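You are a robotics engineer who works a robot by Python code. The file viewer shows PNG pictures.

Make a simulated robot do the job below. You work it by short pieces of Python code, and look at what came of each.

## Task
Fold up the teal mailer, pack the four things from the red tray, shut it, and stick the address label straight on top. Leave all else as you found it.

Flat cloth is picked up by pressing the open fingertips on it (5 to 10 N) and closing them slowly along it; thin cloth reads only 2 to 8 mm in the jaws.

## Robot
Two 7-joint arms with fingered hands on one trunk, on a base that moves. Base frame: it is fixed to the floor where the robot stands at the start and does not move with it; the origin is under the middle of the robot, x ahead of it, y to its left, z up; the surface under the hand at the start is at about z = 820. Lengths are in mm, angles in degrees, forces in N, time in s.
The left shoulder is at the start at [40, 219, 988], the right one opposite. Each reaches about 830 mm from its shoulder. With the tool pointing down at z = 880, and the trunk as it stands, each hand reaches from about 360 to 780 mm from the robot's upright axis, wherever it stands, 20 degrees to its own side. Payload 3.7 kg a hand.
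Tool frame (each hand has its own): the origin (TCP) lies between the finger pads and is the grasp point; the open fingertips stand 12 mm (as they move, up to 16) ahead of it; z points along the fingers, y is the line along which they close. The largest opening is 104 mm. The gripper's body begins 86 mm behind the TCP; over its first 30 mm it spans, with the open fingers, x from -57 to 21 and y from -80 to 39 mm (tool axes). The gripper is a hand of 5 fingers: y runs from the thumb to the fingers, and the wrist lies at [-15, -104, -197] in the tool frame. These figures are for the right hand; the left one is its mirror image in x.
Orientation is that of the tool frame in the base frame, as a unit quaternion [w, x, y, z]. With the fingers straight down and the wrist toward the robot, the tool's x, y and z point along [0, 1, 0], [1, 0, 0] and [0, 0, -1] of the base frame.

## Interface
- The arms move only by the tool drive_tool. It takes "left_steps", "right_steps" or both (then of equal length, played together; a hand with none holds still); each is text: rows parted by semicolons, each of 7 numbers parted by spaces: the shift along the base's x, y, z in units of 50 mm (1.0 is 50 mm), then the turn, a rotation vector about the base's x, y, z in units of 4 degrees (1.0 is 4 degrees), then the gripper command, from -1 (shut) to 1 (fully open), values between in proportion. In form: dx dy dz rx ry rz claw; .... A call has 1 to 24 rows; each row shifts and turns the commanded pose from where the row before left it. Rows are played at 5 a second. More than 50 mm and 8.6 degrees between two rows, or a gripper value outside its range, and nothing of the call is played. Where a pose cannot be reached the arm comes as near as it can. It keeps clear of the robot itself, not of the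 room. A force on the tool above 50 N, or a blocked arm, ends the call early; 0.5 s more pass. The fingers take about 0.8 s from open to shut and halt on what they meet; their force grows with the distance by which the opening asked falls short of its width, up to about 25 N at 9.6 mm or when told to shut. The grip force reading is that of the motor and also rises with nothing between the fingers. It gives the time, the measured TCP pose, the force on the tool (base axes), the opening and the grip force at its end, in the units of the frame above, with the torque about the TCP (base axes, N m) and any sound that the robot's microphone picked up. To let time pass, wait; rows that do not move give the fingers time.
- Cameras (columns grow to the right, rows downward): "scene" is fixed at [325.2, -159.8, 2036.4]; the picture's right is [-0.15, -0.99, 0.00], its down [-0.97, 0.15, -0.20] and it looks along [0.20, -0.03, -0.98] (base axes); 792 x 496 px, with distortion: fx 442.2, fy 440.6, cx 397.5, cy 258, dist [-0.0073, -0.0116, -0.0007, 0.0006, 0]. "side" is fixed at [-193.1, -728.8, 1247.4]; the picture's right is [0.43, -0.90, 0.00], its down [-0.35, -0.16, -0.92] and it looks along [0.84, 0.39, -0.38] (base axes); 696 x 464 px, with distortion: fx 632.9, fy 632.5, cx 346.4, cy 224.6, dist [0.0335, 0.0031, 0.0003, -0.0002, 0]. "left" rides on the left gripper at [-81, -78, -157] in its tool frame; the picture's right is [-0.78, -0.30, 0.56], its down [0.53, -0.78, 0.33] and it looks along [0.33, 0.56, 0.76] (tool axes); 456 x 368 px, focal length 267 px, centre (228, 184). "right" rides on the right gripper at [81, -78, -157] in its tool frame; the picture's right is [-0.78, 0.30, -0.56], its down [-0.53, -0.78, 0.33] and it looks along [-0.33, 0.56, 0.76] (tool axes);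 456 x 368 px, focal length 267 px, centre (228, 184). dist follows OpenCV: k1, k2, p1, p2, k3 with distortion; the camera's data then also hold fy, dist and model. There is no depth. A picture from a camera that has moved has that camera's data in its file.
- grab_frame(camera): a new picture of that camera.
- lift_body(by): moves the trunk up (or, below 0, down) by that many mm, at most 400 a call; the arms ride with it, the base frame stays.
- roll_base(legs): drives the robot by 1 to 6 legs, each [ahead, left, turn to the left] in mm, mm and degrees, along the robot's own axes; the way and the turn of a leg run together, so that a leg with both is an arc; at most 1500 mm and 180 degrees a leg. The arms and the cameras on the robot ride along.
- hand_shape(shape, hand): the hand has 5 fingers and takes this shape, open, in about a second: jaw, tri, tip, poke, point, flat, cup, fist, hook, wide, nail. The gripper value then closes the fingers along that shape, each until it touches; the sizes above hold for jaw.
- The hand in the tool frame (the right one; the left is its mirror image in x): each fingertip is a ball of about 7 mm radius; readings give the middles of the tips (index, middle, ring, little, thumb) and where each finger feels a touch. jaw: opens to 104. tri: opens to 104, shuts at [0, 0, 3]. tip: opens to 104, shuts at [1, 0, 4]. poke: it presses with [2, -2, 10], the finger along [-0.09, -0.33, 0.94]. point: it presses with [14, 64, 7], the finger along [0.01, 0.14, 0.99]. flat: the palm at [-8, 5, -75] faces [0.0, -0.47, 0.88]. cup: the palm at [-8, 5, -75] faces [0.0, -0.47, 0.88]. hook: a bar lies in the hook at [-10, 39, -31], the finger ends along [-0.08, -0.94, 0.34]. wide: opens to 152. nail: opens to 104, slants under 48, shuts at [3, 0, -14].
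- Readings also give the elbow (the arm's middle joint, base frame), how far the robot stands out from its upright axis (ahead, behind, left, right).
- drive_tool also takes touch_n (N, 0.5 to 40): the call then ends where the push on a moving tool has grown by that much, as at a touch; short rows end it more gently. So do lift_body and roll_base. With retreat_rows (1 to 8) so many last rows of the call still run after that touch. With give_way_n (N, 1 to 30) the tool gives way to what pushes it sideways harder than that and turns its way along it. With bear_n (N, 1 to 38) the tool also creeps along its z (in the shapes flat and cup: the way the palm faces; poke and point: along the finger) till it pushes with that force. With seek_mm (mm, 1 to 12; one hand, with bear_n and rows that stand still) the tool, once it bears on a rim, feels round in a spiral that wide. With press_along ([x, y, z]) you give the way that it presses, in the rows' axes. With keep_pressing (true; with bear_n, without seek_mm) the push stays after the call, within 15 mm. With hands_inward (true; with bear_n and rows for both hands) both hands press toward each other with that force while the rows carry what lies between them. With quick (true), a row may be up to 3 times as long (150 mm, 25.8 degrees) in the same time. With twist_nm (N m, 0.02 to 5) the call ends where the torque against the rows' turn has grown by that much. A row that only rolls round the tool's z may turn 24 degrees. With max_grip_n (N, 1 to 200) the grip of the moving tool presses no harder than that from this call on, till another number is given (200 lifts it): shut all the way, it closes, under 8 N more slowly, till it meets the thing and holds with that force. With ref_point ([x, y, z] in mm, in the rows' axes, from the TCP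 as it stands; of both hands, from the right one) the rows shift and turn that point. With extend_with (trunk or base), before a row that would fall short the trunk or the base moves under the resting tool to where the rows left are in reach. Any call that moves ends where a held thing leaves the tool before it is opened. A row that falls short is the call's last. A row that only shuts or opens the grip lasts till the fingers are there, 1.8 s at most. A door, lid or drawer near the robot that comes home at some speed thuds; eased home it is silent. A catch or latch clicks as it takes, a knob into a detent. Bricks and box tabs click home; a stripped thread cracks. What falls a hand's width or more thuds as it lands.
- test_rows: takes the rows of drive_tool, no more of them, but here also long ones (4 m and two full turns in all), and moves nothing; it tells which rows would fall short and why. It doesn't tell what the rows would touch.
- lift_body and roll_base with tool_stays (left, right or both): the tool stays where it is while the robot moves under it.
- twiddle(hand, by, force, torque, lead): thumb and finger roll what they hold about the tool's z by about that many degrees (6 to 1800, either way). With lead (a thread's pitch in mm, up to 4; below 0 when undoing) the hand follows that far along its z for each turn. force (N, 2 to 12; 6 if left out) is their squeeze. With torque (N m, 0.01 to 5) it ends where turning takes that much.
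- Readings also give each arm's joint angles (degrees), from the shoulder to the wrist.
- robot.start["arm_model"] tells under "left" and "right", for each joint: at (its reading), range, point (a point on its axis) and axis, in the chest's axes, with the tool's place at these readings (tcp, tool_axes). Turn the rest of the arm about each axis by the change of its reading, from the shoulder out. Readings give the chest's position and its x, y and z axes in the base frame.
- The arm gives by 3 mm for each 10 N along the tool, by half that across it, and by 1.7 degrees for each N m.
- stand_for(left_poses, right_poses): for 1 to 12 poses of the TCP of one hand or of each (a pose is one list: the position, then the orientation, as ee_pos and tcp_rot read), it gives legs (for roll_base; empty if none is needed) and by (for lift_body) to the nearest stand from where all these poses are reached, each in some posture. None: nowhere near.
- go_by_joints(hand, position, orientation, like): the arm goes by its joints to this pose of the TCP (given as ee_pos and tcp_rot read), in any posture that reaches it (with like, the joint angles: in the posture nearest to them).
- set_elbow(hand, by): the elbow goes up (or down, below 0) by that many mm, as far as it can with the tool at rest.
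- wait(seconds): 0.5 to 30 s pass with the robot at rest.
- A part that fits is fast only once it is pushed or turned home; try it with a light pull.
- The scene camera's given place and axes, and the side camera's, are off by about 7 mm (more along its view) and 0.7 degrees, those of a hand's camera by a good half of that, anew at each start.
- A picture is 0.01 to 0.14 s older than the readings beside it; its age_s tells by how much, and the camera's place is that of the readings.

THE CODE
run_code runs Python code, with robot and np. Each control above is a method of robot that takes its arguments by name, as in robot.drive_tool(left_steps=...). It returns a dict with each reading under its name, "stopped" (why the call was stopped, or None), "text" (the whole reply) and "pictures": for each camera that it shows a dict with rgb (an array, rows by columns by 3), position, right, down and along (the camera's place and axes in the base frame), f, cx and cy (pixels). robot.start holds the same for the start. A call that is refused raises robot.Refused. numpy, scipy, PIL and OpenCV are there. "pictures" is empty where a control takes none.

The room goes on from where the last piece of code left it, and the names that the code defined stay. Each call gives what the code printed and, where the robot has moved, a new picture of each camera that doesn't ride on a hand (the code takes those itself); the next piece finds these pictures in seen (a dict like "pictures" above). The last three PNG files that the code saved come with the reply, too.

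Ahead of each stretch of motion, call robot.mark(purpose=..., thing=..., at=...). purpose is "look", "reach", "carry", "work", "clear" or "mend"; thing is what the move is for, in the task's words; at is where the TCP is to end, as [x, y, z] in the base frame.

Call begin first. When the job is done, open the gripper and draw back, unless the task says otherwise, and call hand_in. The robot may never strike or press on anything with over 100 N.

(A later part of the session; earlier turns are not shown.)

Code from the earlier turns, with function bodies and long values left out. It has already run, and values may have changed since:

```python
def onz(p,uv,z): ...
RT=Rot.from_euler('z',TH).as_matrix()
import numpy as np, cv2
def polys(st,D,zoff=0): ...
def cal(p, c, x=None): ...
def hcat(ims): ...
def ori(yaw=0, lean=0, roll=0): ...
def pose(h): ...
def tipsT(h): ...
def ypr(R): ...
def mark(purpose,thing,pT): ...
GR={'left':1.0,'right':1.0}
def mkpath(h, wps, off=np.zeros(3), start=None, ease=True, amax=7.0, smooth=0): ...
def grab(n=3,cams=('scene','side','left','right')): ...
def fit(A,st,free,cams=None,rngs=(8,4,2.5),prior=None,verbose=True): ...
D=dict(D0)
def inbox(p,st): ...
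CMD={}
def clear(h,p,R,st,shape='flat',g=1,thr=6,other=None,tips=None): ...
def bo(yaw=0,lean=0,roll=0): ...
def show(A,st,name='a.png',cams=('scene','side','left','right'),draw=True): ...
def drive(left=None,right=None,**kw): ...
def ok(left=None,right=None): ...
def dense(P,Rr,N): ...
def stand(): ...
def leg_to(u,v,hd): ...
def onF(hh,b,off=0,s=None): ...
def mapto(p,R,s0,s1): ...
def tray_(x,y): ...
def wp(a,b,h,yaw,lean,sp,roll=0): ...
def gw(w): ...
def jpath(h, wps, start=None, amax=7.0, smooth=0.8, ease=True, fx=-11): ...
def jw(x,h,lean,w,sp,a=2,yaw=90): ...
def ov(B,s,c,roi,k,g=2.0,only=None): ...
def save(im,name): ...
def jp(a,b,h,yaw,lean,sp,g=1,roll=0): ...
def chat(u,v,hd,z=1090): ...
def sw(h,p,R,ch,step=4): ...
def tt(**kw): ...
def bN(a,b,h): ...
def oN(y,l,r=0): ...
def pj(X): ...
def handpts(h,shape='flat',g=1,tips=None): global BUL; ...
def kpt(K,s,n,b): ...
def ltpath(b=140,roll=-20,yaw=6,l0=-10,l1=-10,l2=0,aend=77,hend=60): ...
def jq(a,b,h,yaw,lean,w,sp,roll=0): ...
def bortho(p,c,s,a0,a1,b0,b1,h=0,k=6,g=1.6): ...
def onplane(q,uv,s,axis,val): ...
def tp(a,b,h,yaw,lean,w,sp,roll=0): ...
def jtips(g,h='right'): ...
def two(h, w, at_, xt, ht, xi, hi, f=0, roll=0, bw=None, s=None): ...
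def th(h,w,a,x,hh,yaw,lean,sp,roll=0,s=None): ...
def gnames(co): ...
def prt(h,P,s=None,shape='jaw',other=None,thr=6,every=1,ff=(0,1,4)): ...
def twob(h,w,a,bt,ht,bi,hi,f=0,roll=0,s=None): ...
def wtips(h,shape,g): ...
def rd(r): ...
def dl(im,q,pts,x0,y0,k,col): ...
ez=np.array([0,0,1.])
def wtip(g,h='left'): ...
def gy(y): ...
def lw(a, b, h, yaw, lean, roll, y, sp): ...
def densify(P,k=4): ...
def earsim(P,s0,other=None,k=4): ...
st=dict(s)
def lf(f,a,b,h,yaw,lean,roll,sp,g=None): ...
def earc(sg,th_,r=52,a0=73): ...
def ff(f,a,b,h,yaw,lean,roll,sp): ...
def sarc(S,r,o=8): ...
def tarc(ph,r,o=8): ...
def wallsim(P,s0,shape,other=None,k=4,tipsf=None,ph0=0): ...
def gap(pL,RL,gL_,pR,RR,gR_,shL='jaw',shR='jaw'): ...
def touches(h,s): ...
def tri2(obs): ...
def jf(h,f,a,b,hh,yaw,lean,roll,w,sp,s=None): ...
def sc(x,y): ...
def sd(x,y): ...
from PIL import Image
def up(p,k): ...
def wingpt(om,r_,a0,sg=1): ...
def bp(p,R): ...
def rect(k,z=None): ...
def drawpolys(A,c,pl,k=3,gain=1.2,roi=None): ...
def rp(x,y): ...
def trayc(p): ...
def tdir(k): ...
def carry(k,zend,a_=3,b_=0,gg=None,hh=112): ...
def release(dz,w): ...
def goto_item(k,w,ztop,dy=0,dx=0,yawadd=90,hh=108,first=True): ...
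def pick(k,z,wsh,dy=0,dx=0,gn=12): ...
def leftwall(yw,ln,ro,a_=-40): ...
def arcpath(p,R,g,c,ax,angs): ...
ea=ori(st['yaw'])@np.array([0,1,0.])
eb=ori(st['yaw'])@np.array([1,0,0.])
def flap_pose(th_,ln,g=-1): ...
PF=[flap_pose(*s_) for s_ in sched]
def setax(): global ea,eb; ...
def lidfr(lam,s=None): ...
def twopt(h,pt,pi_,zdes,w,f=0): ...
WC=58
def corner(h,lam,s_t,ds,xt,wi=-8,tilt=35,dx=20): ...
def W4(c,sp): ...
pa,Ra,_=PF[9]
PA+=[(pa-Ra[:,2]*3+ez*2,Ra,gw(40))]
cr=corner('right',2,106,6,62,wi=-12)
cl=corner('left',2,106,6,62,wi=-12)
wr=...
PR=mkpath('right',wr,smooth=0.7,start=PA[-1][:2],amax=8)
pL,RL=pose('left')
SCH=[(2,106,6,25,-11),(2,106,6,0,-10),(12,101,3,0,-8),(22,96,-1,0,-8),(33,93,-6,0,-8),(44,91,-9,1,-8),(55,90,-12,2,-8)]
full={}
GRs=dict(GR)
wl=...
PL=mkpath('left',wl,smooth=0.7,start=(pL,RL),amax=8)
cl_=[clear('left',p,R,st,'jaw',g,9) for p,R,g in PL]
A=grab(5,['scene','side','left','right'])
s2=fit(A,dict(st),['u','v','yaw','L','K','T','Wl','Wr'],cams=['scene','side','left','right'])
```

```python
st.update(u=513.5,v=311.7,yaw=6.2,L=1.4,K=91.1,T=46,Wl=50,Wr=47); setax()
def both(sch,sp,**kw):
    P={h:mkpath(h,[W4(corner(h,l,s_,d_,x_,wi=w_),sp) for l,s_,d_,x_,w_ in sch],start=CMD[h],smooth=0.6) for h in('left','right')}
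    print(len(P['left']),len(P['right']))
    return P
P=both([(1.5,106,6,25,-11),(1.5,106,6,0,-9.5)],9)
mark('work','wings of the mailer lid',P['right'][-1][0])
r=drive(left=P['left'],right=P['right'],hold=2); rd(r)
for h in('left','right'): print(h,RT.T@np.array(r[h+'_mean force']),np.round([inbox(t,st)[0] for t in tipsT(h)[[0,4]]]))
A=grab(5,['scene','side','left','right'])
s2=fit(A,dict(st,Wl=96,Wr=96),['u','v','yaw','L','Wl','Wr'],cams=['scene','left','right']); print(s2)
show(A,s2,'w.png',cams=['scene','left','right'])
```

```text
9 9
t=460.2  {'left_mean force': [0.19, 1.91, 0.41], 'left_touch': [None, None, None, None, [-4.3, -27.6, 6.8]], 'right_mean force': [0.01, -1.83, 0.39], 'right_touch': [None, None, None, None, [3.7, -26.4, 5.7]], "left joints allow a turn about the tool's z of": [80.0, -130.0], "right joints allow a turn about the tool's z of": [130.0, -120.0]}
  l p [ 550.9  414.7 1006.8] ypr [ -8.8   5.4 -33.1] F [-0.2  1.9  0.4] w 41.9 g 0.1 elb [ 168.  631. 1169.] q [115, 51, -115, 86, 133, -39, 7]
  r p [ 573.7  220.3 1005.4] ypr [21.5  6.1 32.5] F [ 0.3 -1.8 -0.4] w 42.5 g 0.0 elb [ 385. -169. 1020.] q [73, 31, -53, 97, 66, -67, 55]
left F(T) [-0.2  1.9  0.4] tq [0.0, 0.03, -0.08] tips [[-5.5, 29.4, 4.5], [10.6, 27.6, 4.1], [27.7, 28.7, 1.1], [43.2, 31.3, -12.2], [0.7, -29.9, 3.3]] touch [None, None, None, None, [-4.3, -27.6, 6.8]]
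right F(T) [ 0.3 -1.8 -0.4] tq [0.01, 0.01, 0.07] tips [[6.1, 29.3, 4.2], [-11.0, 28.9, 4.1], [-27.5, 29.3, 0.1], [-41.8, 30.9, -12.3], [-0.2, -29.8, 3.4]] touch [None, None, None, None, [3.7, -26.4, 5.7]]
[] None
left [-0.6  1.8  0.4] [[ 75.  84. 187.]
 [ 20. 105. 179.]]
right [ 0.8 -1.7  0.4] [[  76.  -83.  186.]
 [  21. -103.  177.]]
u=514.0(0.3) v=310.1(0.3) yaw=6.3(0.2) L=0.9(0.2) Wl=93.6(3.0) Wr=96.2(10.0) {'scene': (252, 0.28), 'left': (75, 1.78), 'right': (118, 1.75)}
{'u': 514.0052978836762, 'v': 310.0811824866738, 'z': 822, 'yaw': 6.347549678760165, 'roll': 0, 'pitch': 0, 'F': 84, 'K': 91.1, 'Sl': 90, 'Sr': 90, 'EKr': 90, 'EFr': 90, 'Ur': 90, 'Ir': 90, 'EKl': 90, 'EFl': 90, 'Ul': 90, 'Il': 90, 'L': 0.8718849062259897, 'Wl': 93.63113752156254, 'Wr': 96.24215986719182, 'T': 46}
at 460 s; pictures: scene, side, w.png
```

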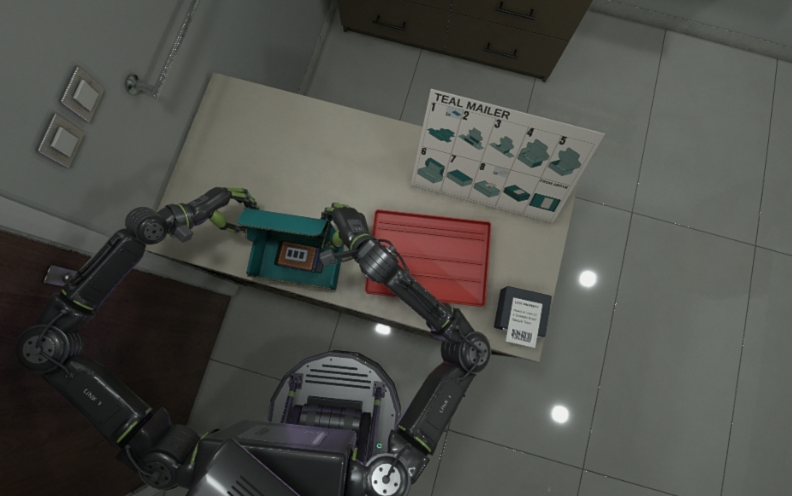

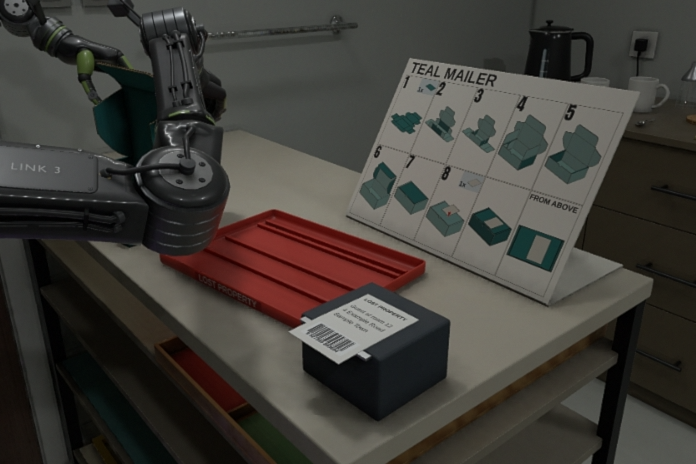

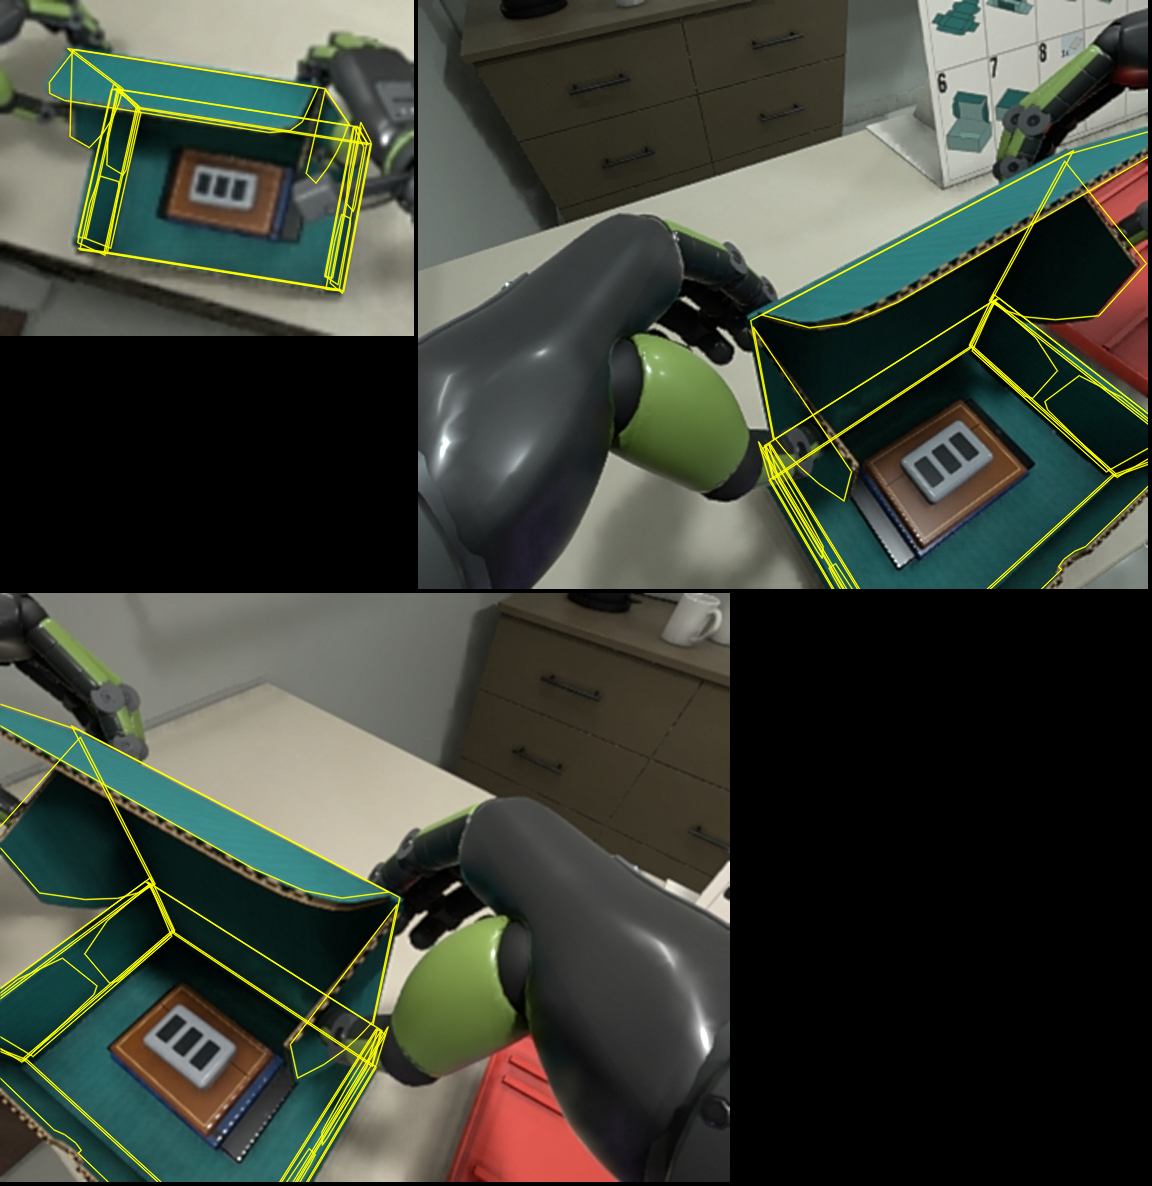

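```python
P=both([(6,103,4.5,0,-8),(12,100,3,0,-8),(22,95,-1,0,-8),(33,92,-6,0,-8)],7)
mark('work','lid of the mailer',P['right'][-1][0])
r=drive(left=P['left'],right=P['right'],hold=2); rd(r)
for h in('left','right'): print(h,RT.T@np.array(r[h+'_mean force']),np.round([inbox(t,st)[0] for t in tipsT(h)[[0,4]]]))
A=grab(5,['scene','side','left','right'])
s2=fit(A,dict(st,Wl=97,Wr=97,L=31),['u','v','yaw','L','T'],cams=['scene','left','right']); print(s2)
show(A,s2,'w.png',cams=['scene','left','right'])
```

```text
12 12
t=463.3  {'left_mean force': [0.77, 1.65, 0.97], 'left_touch': [[-6.8, 22.8, 6.2], None, None, None, [-5.5, -28.0, 6.4]], 'right_mean force': [-0.55, -1.85, 2.64], 'right_touch': [[6.8, 23.8, 5.1], None, None, None, [4.4, -26.8, 6.2]], "left joints allow a turn about the tool's z of": [0.0, 0.0], "right joints allow a turn about the tool's z of": [120.0, -40.0]}
  l p [507.8 409.3 961.8] ypr [ -9.8  24.2 -24.8] F [-0.1  1.7  1.1] w 41.9 g 0.0 elb [ 108.  664. 1157.] q [120, 63, -130, 110, 97, -8, 27]
  r p [528.9 214.6 965.2] ypr [22.8 24.5 23.9] F [ 0.  -1.7  2.7] w 43.5 g 0.1 elb [ 351. -202.  972.] q [61, 38, -57, 119, 35, -60, 65]
left F(T) [-0.1  1.7  1.1] tq [0.01, -0.02, 0.0] tips [[-5.5, 29.4, 4.5], [10.6, 27.6, 4.1], [27.7, 28.7, 1.1], [43.2, 31.3, -12.2], [0.7, -29.9, 3.3]] touch [[-6.8, 22.8, 6.2], None, None, None, [-5.5, -28.0, 6.4]]
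right F(T) [ 0.  -1.7  2.7] tq [-0.01, -0.02, -0.01] tips [[6.1, 29.3, 4.2], [-11.0, 28.9, 4.1], [-27.5, 29.3, 0.1], [-41.8, 30.9, -12.3], [-1.3, -30.1, 3.1]] touch [[6.8, 23.8, 5.1], None, None, None, [4.4, -26.8, 6.2]]
[] None
left [0.  1.8 1. ] [[ 29.  83. 150.]
 [-20. 104. 125.]]
right [ 0.3 -1.9  2.6] [[  29.  -83.  154.]
 [ -20. -106.  128.]]
u=513.5(0.4) v=311.1(0.4) yaw=5.5(0.2) L=31.6(0.2) T=47.3(4.0) {'scene': (127, 0.43), 'left': (63, 2.51), 'right': (68, 1.44)}
{'u': 513.5321559982477, 'v': 311.1020723953755, 'z': 822, 'yaw': 5.503928050235963, 'roll': 0, 'pitch': 0, 'F': 84, 'K': 91.1, 'Sl': 90, 'Sr': 90, 'EKr': 90, 'EFr': 90, 'Ur': 90, 'Ir': 90, 'EKl': 90, 'EFl': 90, 'Ul': 90, 'Il': 90, 'L': 31.64769989494922, 'Wl': 97, 'Wr': 97, 'T': 47.27303411712849}
at 463 s; pictures: scene, side, w.png
```

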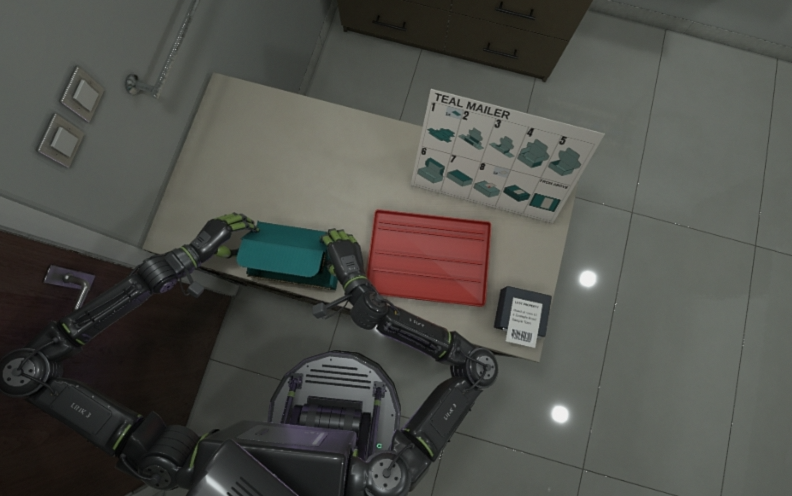

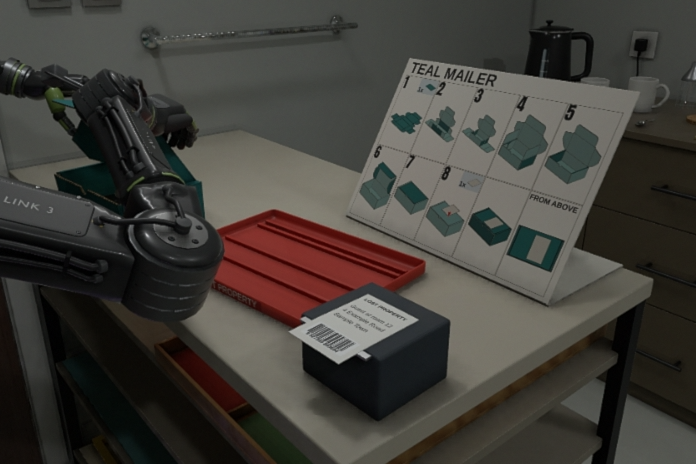

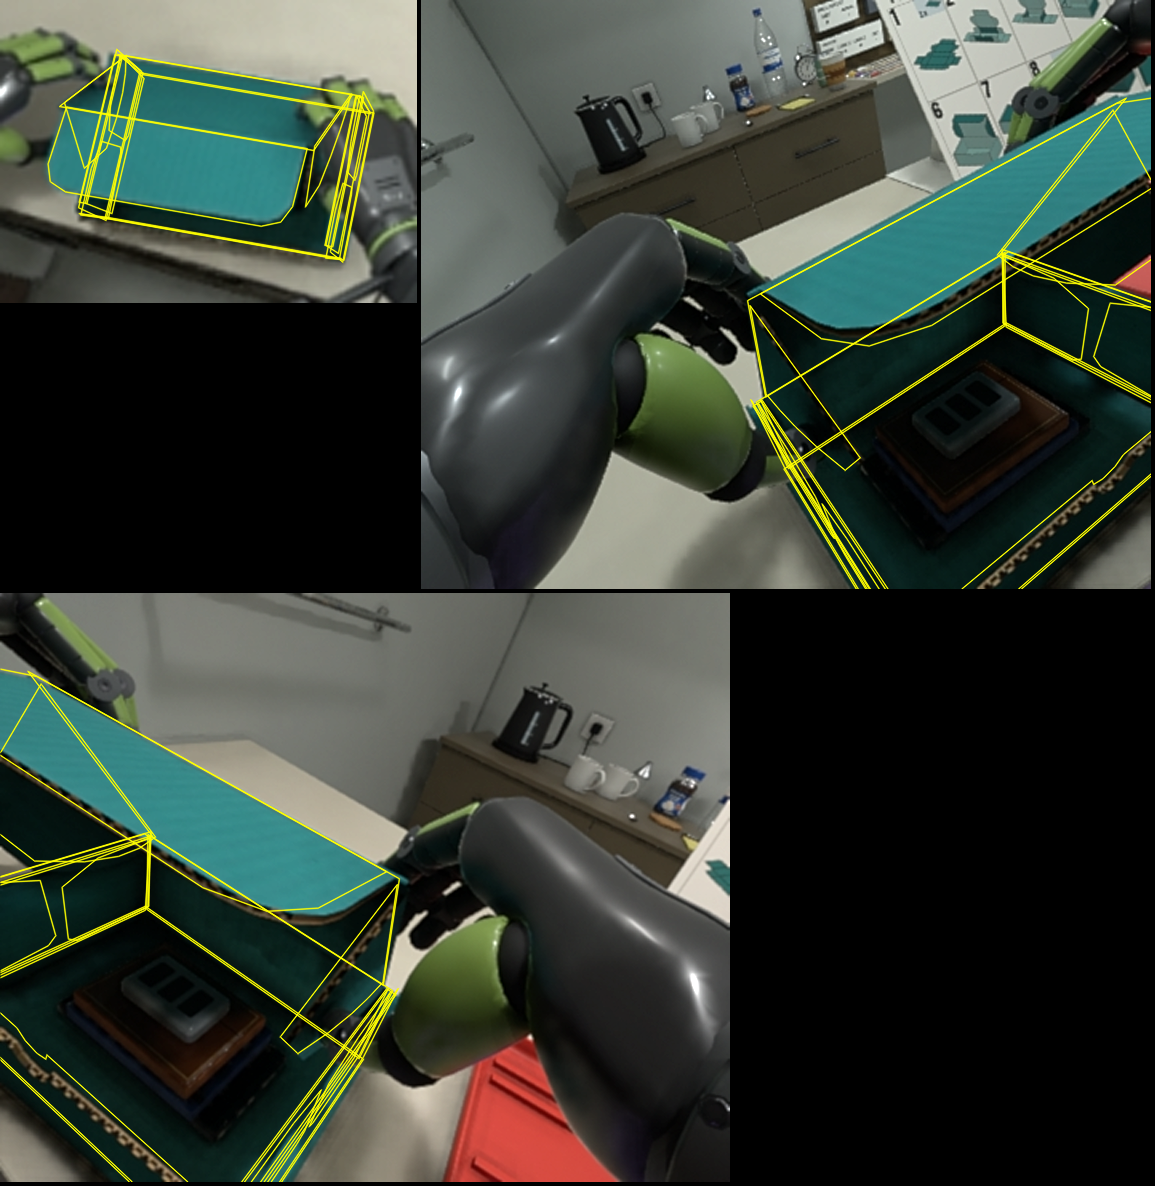

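```python
def bright(p,k,g=0.6,roi=None):
    im=np.clip(p['rgb'],0,255)/255.; im=(im**g*255)
    if roi: im=im[roi[1]:roi[3],roi[0]:roi[2]]
    return np.array(Image.fromarray(im.astype(np.uint8)).resize((int(im.shape[1]*k),int(im.shape[0]*k)),Image.LANCZOS))
save(hcat([bright(A['left'],3.6,0.55,(190,130,456,368)),bright(A['right'],3.6,0.55,(0,130,266,368))]),'b.png')
s3=fit(A,dict(s2,F=81),['u','v','yaw','L','F','K'],cams=['scene','left','right']); print(s3)
P=both([(44,91,-9,1,-8),(55,90,-12,2,-8)],7)
print(tt(left=P['left'],right=P['right']))
```

```text
u=513.4(0.7) v=310.7(0.4) yaw=5.4(0.2) L=31.2(0.7) F=86.4(1.1) K=91.3(0.6) {'scene': (135, 0.41), 'left': (59, 2.18), 'right': (68, 1.61)}
{'u': 513.4004218906422, 'v': 310.7323643168033, 'z': 822, 'yaw': 5.4059416394933075, 'roll': 0, 'pitch': 0, 'F': 86.42060939094539, 'K': 91.33865929990952, 'Sl': 90, 'Sr': 90, 'EKr': 90, 'EFr': 90, 'Ur': 90, 'Ir': 90, 'EKl': 90, 'EFl': 90, 'Ul': 90, 'Il': 90, 'L': 31.236403335567545, 'Wl': 97, 'Wr': 97, 'T': 47.27303411712849}
7 7
every row is in reach
at 463 s; pictures: scene, side, b.png
```

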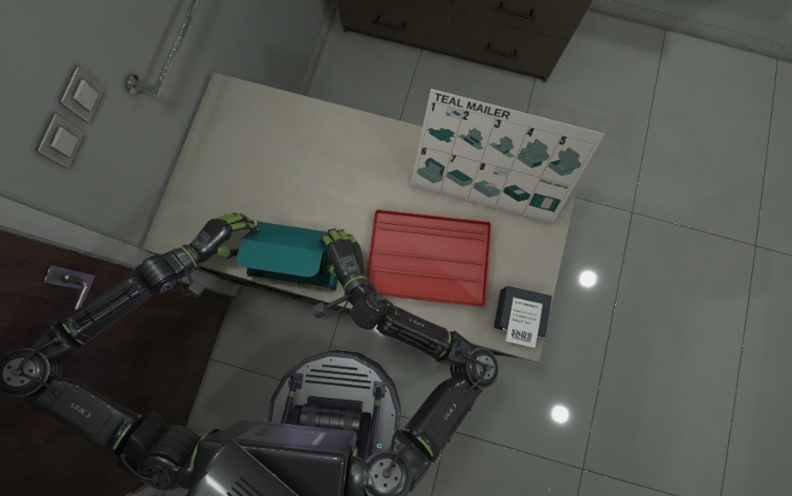

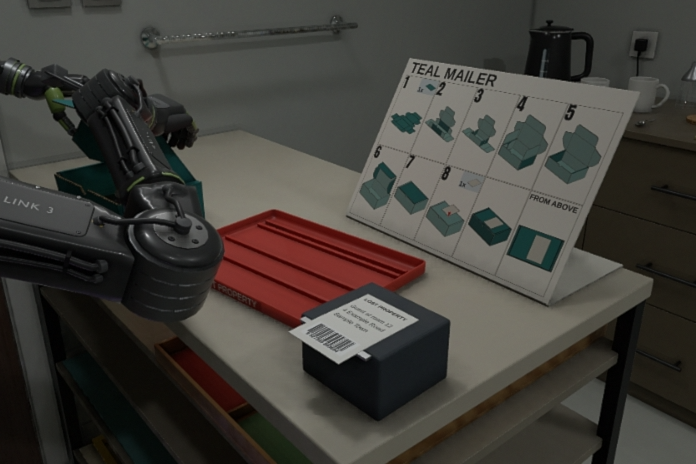

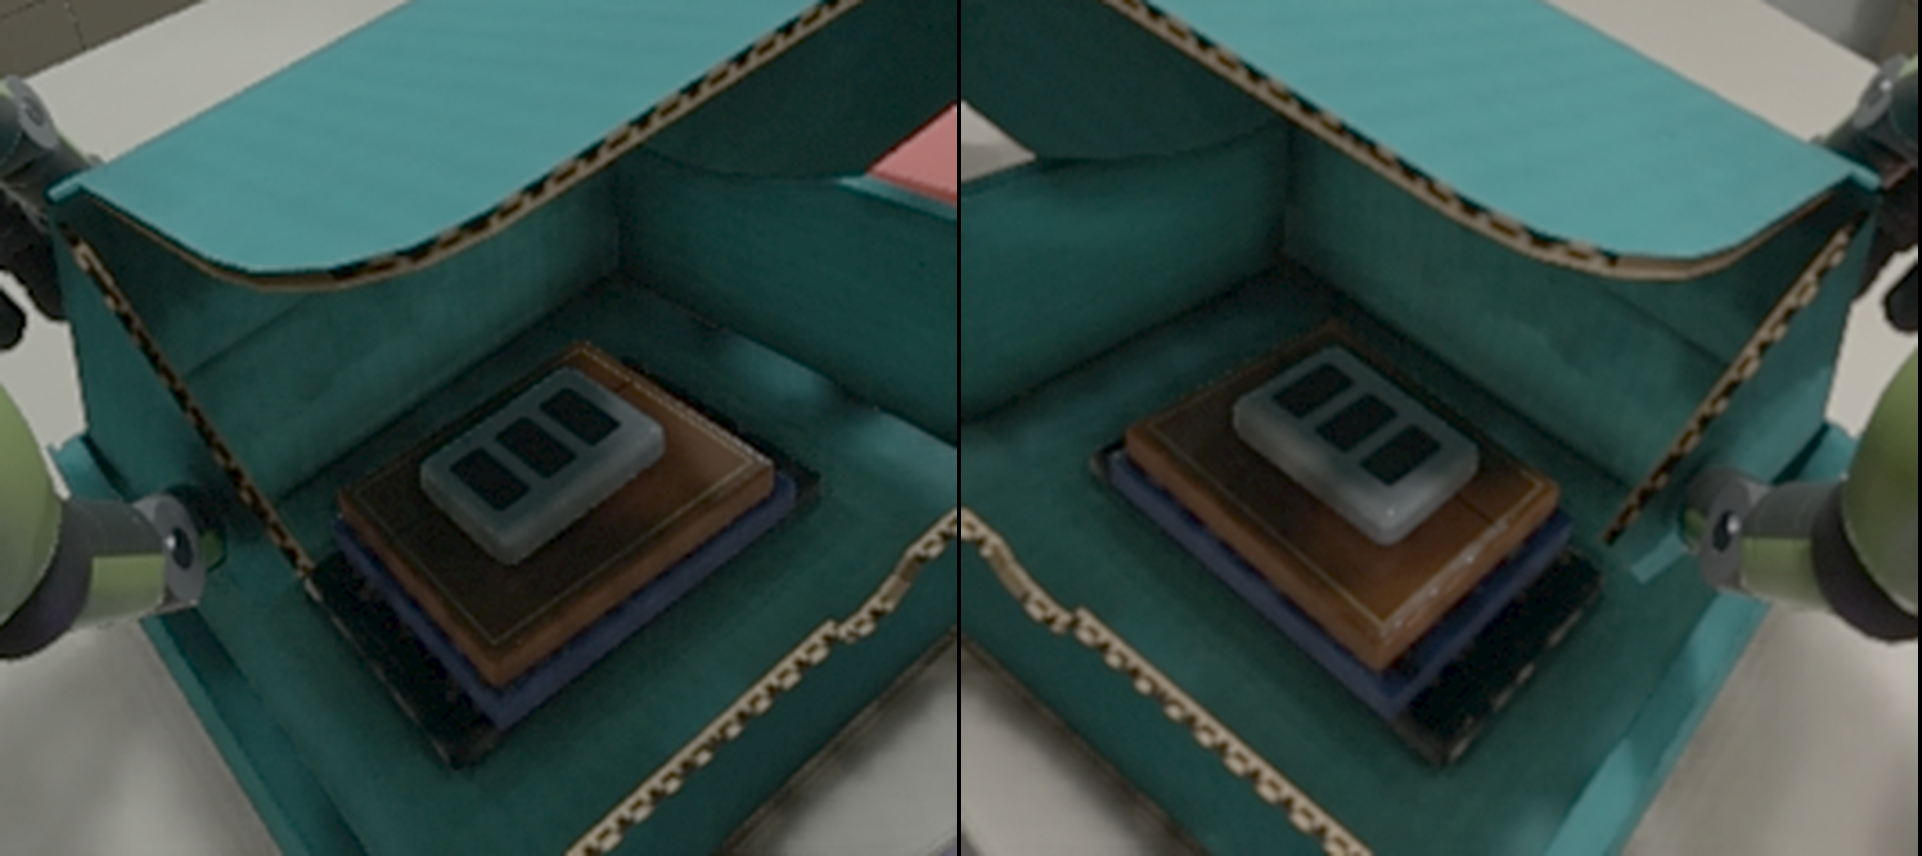

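```python
mark('work','lid of the mailer',P['right'][-1][0])
r=drive(left=P['left'],right=P['right'],hold=2); rd(r)
for h in('left','right'): print(h,RT.T@np.array(r[h+'_mean force']),np.round([inbox(t,st)[0] for t in tipsT(h)[[0,4]]]))
A=grab(5,['scene','side','left','right'])
s2=fit(A,dict(st,Wl=95,Wr=95,L=54),['u','v','yaw','L','T'],cams=['scene','left','right']); print(s2)
show(A,s2,'w.png',cams=['scene','left','right'])
```

```text
t=466.1  {'left_mean force': [0.06, 0.95, 0.43], 'left_touch': [[-6.6, 22.7, 5.2], None, None, None, [-5.4, -26.9, 6.9]], 'right_mean force': [-0.9, -0.31, 2.49], 'right_touch': [[6.0, 24.0, 6.0], None, None, None, [4.6, -26.8, 6.5]], "left joints allow a turn about the tool's z of": [310.0, -140.0], "right joints allow a turn about the tool's z of": [80.0, -320.0]}
  l p [494.7 409.3 931. ] ypr [-12.7  38.9 -18.1] F [-0.2  2.   0.9] w 43.2 g 0.0 elb [  69.  678. 1046.] q [68, 73, -80, 118, 21, -9, 73]
  r p [512.5 211.4 932.9] ypr [25.9 39.7 17.1] F [-0.6 -0.5  2.5] w 43.2 g 0.1 elb [ 315. -216.  923.] q [48, 40, -59, 126, 6, -53, 69]
left F(T) [-0.2  2.   0.9] tq [0.01, -0.01, -0.03] tips [[-5.5, 29.4, 4.5], [10.6, 27.6, 4.1], [27.7, 28.7, 1.1], [43.2, 31.3, -12.2], [0.4, -28.9, 3.0]] touch [[-6.6, 22.7, 5.2], None, None, None, [-5.4, -26.9, 6.9]]
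right F(T) [-0.6 -0.5  2.5] tq [0.02, -0.07, -0.01] tips [[6.1, 29.3, 4.2], [-11.0, 28.9, 4.1], [-27.5, 29.3, 0.1], [-41.8, 30.9, -12.3], [0.5, -29.5, 3.1]] touch [[6.0, 24.0, 6.0], None, None, None, [4.6, -26.8, 6.5]]
[] None
left [-0.3  0.9  0.4] [[ 13.  85. 125.]
 [-28. 105.  89.]]
right [-0.7 -0.7  2.5] [[   8.  -85.  128.]
 [ -32. -105.   90.]]
u=513.0(0.4) v=307.1(0.3) yaw=6.4(0.2) L=53.5(0.1) T=26.1(6.2) {'scene': (116, 0.32), 'left': (2, 3.36), 'right': (78, 0.15)}
{'u': 513.0229341198649, 'v': 307.1122941909411, 'z': 822, 'yaw': 6.4022005448587365, 'roll': 0, 'pitch': 0, 'F': 84, 'K': 91.1, 'Sl': 90, 'Sr': 90, 'EKr': 90, 'EFr': 90, 'Ur': 90, 'Ir': 90, 'EKl': 90, 'EFl': 90, 'Ul': 90, 'Il': 90, 'L': 53.47061306361482, 'Wl': 95, 'Wr': 95, 'T': 26.104978998174}
at 466 s; pictures: scene, side, w.png
```

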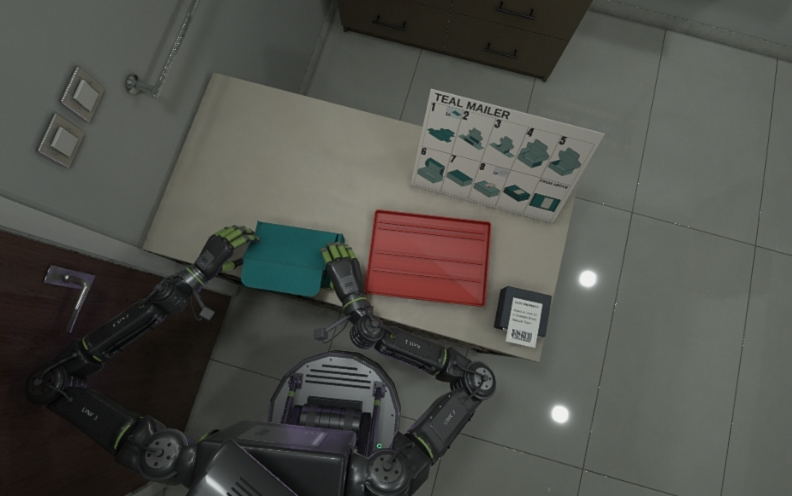

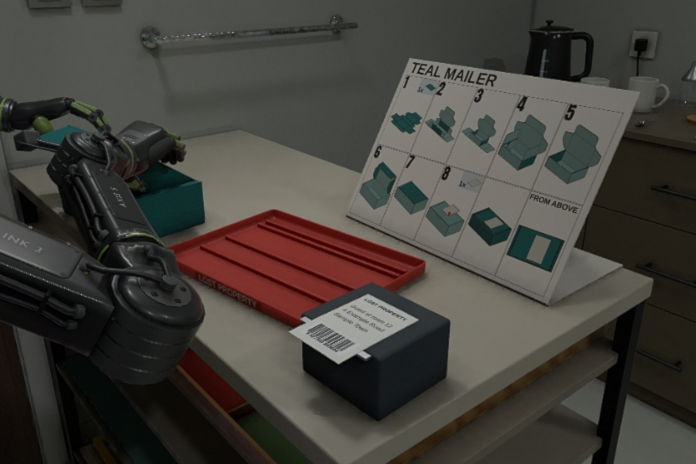

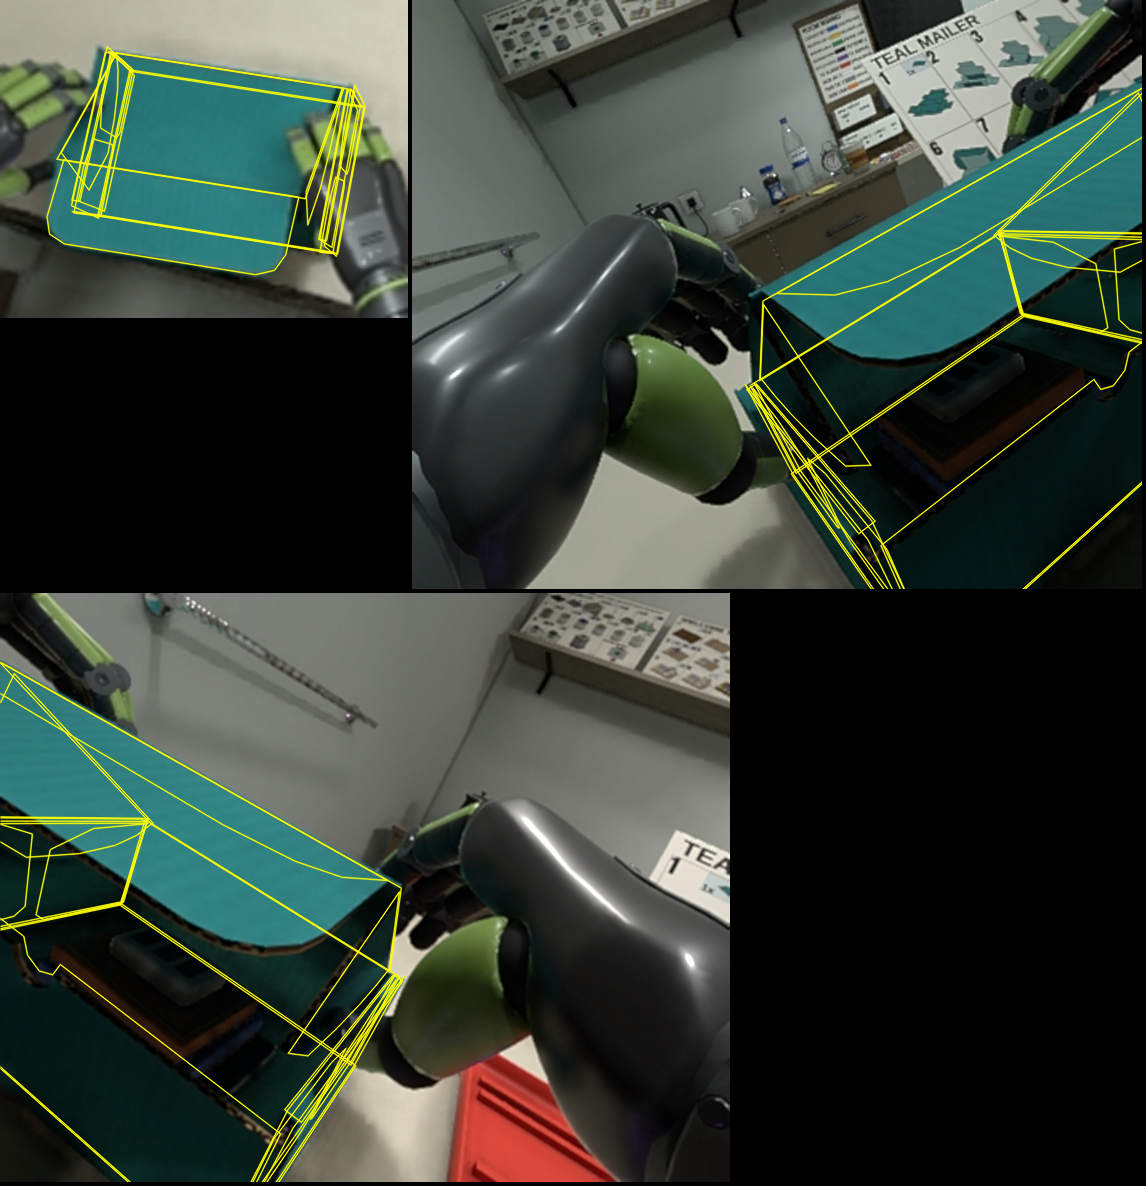

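```python
save(bright(A['left'],4,0.5,(180,100,456,368)),'bl.png'); save(bright(A['right'],4,0.5,(0,100,276,368)),'br.png')
save(bright(A['scene'],8,0.8,(220,200,370,320)),'bs.png')
```

```text
at 466 s; pictures: bl.png, br.png, bs.png
```

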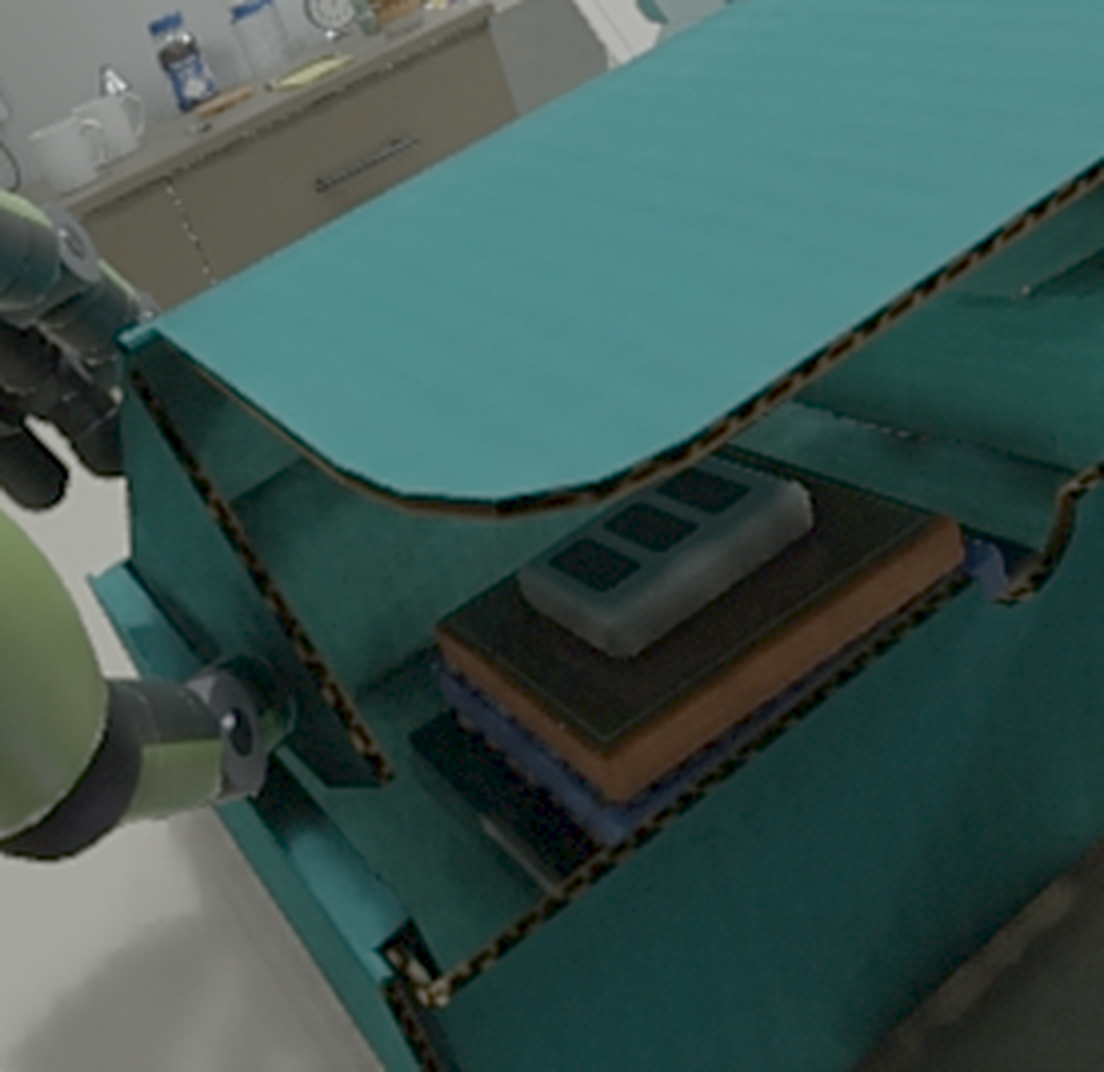

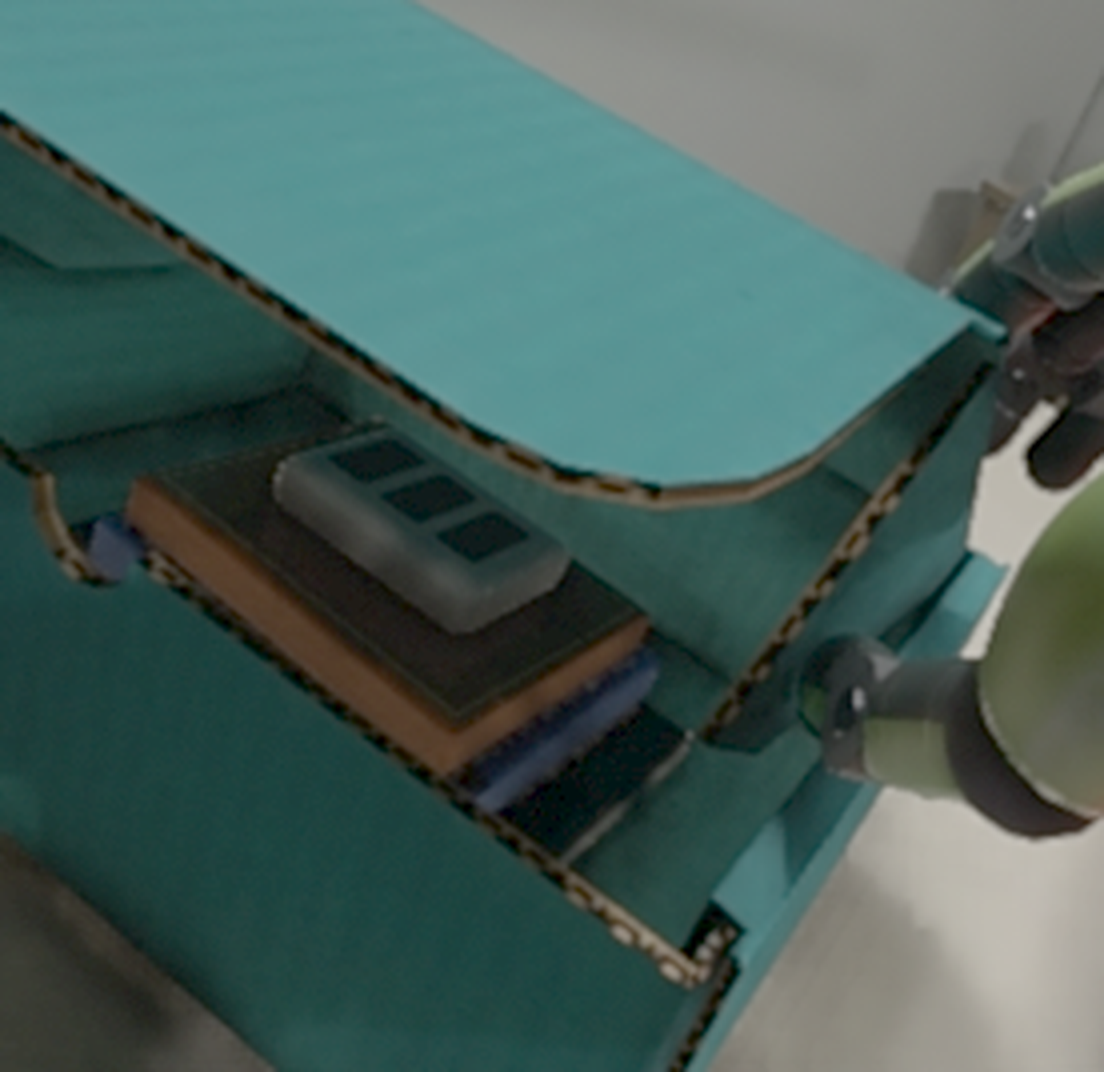

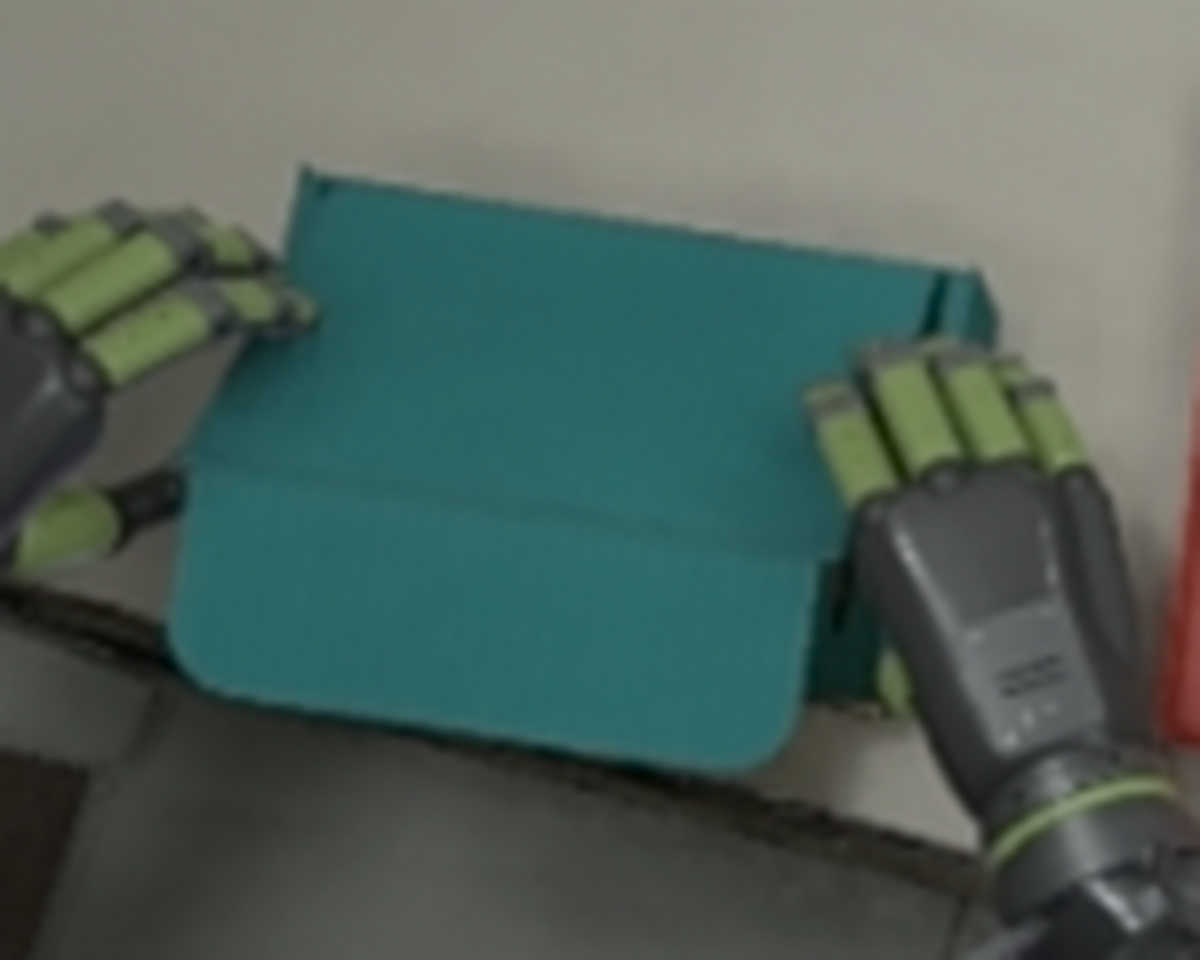

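```python
ql=cal(A['left'],'left'); qr=cal(A['right'],'right'); qs=cal(A['scene'],'scene')
def px(x,y,x0,y0,k): return (x0+x/k-0.5+0.5/k,y0+y/k-0.5+0.5/k)
Lp=lambda x,y:px(x,y,180,100,4); Rp_=lambda x,y:px(x,y,0,100,4); Sp=lambda x,y:px(x,y,220,200,8)
def rayd(q,uv):
    p1=np.ravel(onz(q,uv,900.)); p2=np.ravel(onz(q,uv,950.)); return p1,p2-p1
from scipy.optimize import least_squares
def line_fit(obs,x0):
    # line along b: a = a0 + k*b, h = h0 ; residual = ray-line distance
    R_=[]
    for q,uv in obs:
        p,d=rayd(q,uv); pb=inbox(p,st)[0]; db=inbox(p+d,st)[0]-pb; R_.append((pb,db/np.linalg.norm(db)))
    def res(x):
        e=np.array([x[2],1,0]); out=[]
        for pb,db in R_:
            n=np.cross(e,db); n/=np.linalg.norm(n); out.append((pb-np.array([x[0],0,x[1]]))@n)
        return out+[x[2]*10]
    s_=least_squares(res,list(x0)+[0]); return np.round(s_.x*[1,1,57.3],1),np.round(s_.fun,1)
print('front wall',line_fit([(ql,Lp(440,997)),(ql,Lp(700,790)),(ql,Lp(960,595)),(qr,Rp_(690,975)),(qr,Rp_(450,790)),(qr,Rp_(160,570)),(qs,Sp(840,708))],(-79,76)))
print('crease',line_fit([(ql,Lp(160,322)),(ql,Lp(500,135)),(qr,Rp_(960,305)),(qr,Rp_(600,105)),(qs,Sp(250,470)),(qs,Sp(780,548))],(-45,158)))
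print('tip',line_fit([(ql,Lp(750,412)),(ql,Lp(1050,210)),(qr,Rp_(420,402)),(qr,Rp_(60,160)),(qs,Sp(280,704)),(qs,Sp(680,766))],(-112,145)))
for nm,o in {'cornerL':[(ql,Lp(122,345)),(qs,Sp(190,455))],'cornerR':[(qr,Rp_(1005,335)),(qs,Sp(842,556))],'wallL back':[(ql,Lp(88,577)),(qs,Sp(303,168))],'wallR back':[(qr,Rp_(1008,570)),(qs,Sp(978,270))]}.items():
    t_=tri2(o); print(nm,np.round(inbox(t_[0],st)[0],1),t_[1])
```

```text
front wall (array([-80.6,  73.6,   0.1]), array([ 0. ,  0.5, -0.2,  0.4,  0.1, -0.7, -0. ,  0. ]))
crease (array([-44.3, 156.9,  -0.4]), array([ 1.4,  1.2, -1.2, -1.4, -0.6,  0.5, -0.1]))
tip (array([-113.2,  143.7,    0.3]), array([ 0.9,  0.9, -0.8, -1. , -0.9,  0.8,  0. ]))
cornerL [-43.5 100.8 157. ] [1.4, 1.4]
cornerR [ -42.1 -105.8  155.1] [1.9, 1.9]
wallL back [ 69.  115.5  76. ] [0.4, 0.4]
wallR back [  71.3 -116.2   72.7] [1.9, 1.9]
at 466 s; pictures: none, as the robot has not moved
```

```python
st.update(L=53.5,T=46,Wl=95,Wr=95,F=83)
HG=np.array([69.7,75.]); WF=57; BF=-22
def crease(lam): a=np.radians(lam); return HG+140*np.array([-np.sin(a),np.cos(a)])
def thumbon(lam,th_,r_):
    f=np.radians(lam+th_); return crease(lam)+r_*np.array([-np.sin(f),np.cos(f)])+8*np.array([np.cos(f),np.sin(f)])
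def tw(ah,lean,sp,w=WF,f=4): return jf('right',f,ah[0],BF,ah[1],0,lean,0,w,sp)
p0,R0_=CMD['right']
t0=thumbon(54.6,46,40)
wps=[(p0-eb*12+ez*6,R0_,9),(p0-eb*26+ez*45-ea*6,R0_,22),tp(-48,-112,192,10,36,57,30,12),tw(t0+[0,24],34,34),tw(t0+[0,5],34,12)]
PD=mkpath('right',wps,start=CMD['right'],smooth=0.6)
PE=mkpath('right',[tw(thumbon(54.6,t_,r_),ln,8) for t_,r_,ln in[(46,40,34),(65,42,34),(85,44,35),(97,45,36),(107,46,36)]],start=PD[-1][:2],smooth=0.5)
pL,RL=pose('left'); othL=(pL,RL,'jaw',GR['left'])
for p,R,g in PD: print(np.round(inbox(p,st)[0]),clear('right',p,R,st,'jaw',g,10,othL))
for p,R,g in PE: print('E',np.round(inbox(p,st)[0]),gap(pL,RL,GR['left'],p,R,g),clear('right',p,R,dict(st,T=110),'jaw',g,10))
print(tt(right=PD+PE[1:]))
```

```text
[-10. -99. 108.] {'L': 'idx0:-2', 'EFr': 'thumb0:7', 'Wr': 'thumb0:-1', 'Sr': 'thumb0:7', 'Ur': 'thumb0:5', 'Ir': 'thumb0:5'}
[ -10. -103.  110.] {'L': 'idx0:0', 'EFr': 'thumb0:8', 'Wr': 'mid0:2', 'Sr': 'thumb0:7', 'Ur': 'thumb0:7', 'Ir': 'thumb0:7'}
[ -11. -111.  117.] {'L': 'idx0:5', 'Wr': 'idx0:7'}
[ -13. -118.  134.] {}
[ -19. -123.  153.] {}
[ -32. -119.  173.] {}
[ -46. -108.  189.] {}
[-53. -81. 194.] {}
[-58. -49. 197.] {}
[-62. -26. 196.] {}
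[-63. -22. 186.] {}
[-63. -22. 180.] {'T': 'thumb0:5'}
E [-63. -22. 180.] cam-cam:54 {}
E [-63. -22. 176.] cam-cam:51 {}
E [-62. -22. 169.] cam-cam:47 {}
E [-62. -22. 161.] cam-cam:42 {}
E [-60. -22. 154.] cam-cam:37 {'L': 'mid0:7', 'T': 'mid0:7'}
E [-57. -22. 148.] cam-cam:33 {'L': 'mid0:3', 'T': 'idx0:6'}
E [-53. -22. 142.] cam-cam:28 {'L': 'mid0:1', 'T': 'idx1:6'}
E [-47. -22. 137.] cam-cam:25 {'L': 'mid0:0', 'T': 'thumb0:6'}
E [-45. -22. 134.] cam-cam:23 {'L': 'mid0:-0', 'T': 'thumb0:3'}
every row is in reach
at 466 s; pictures: scene, side
```

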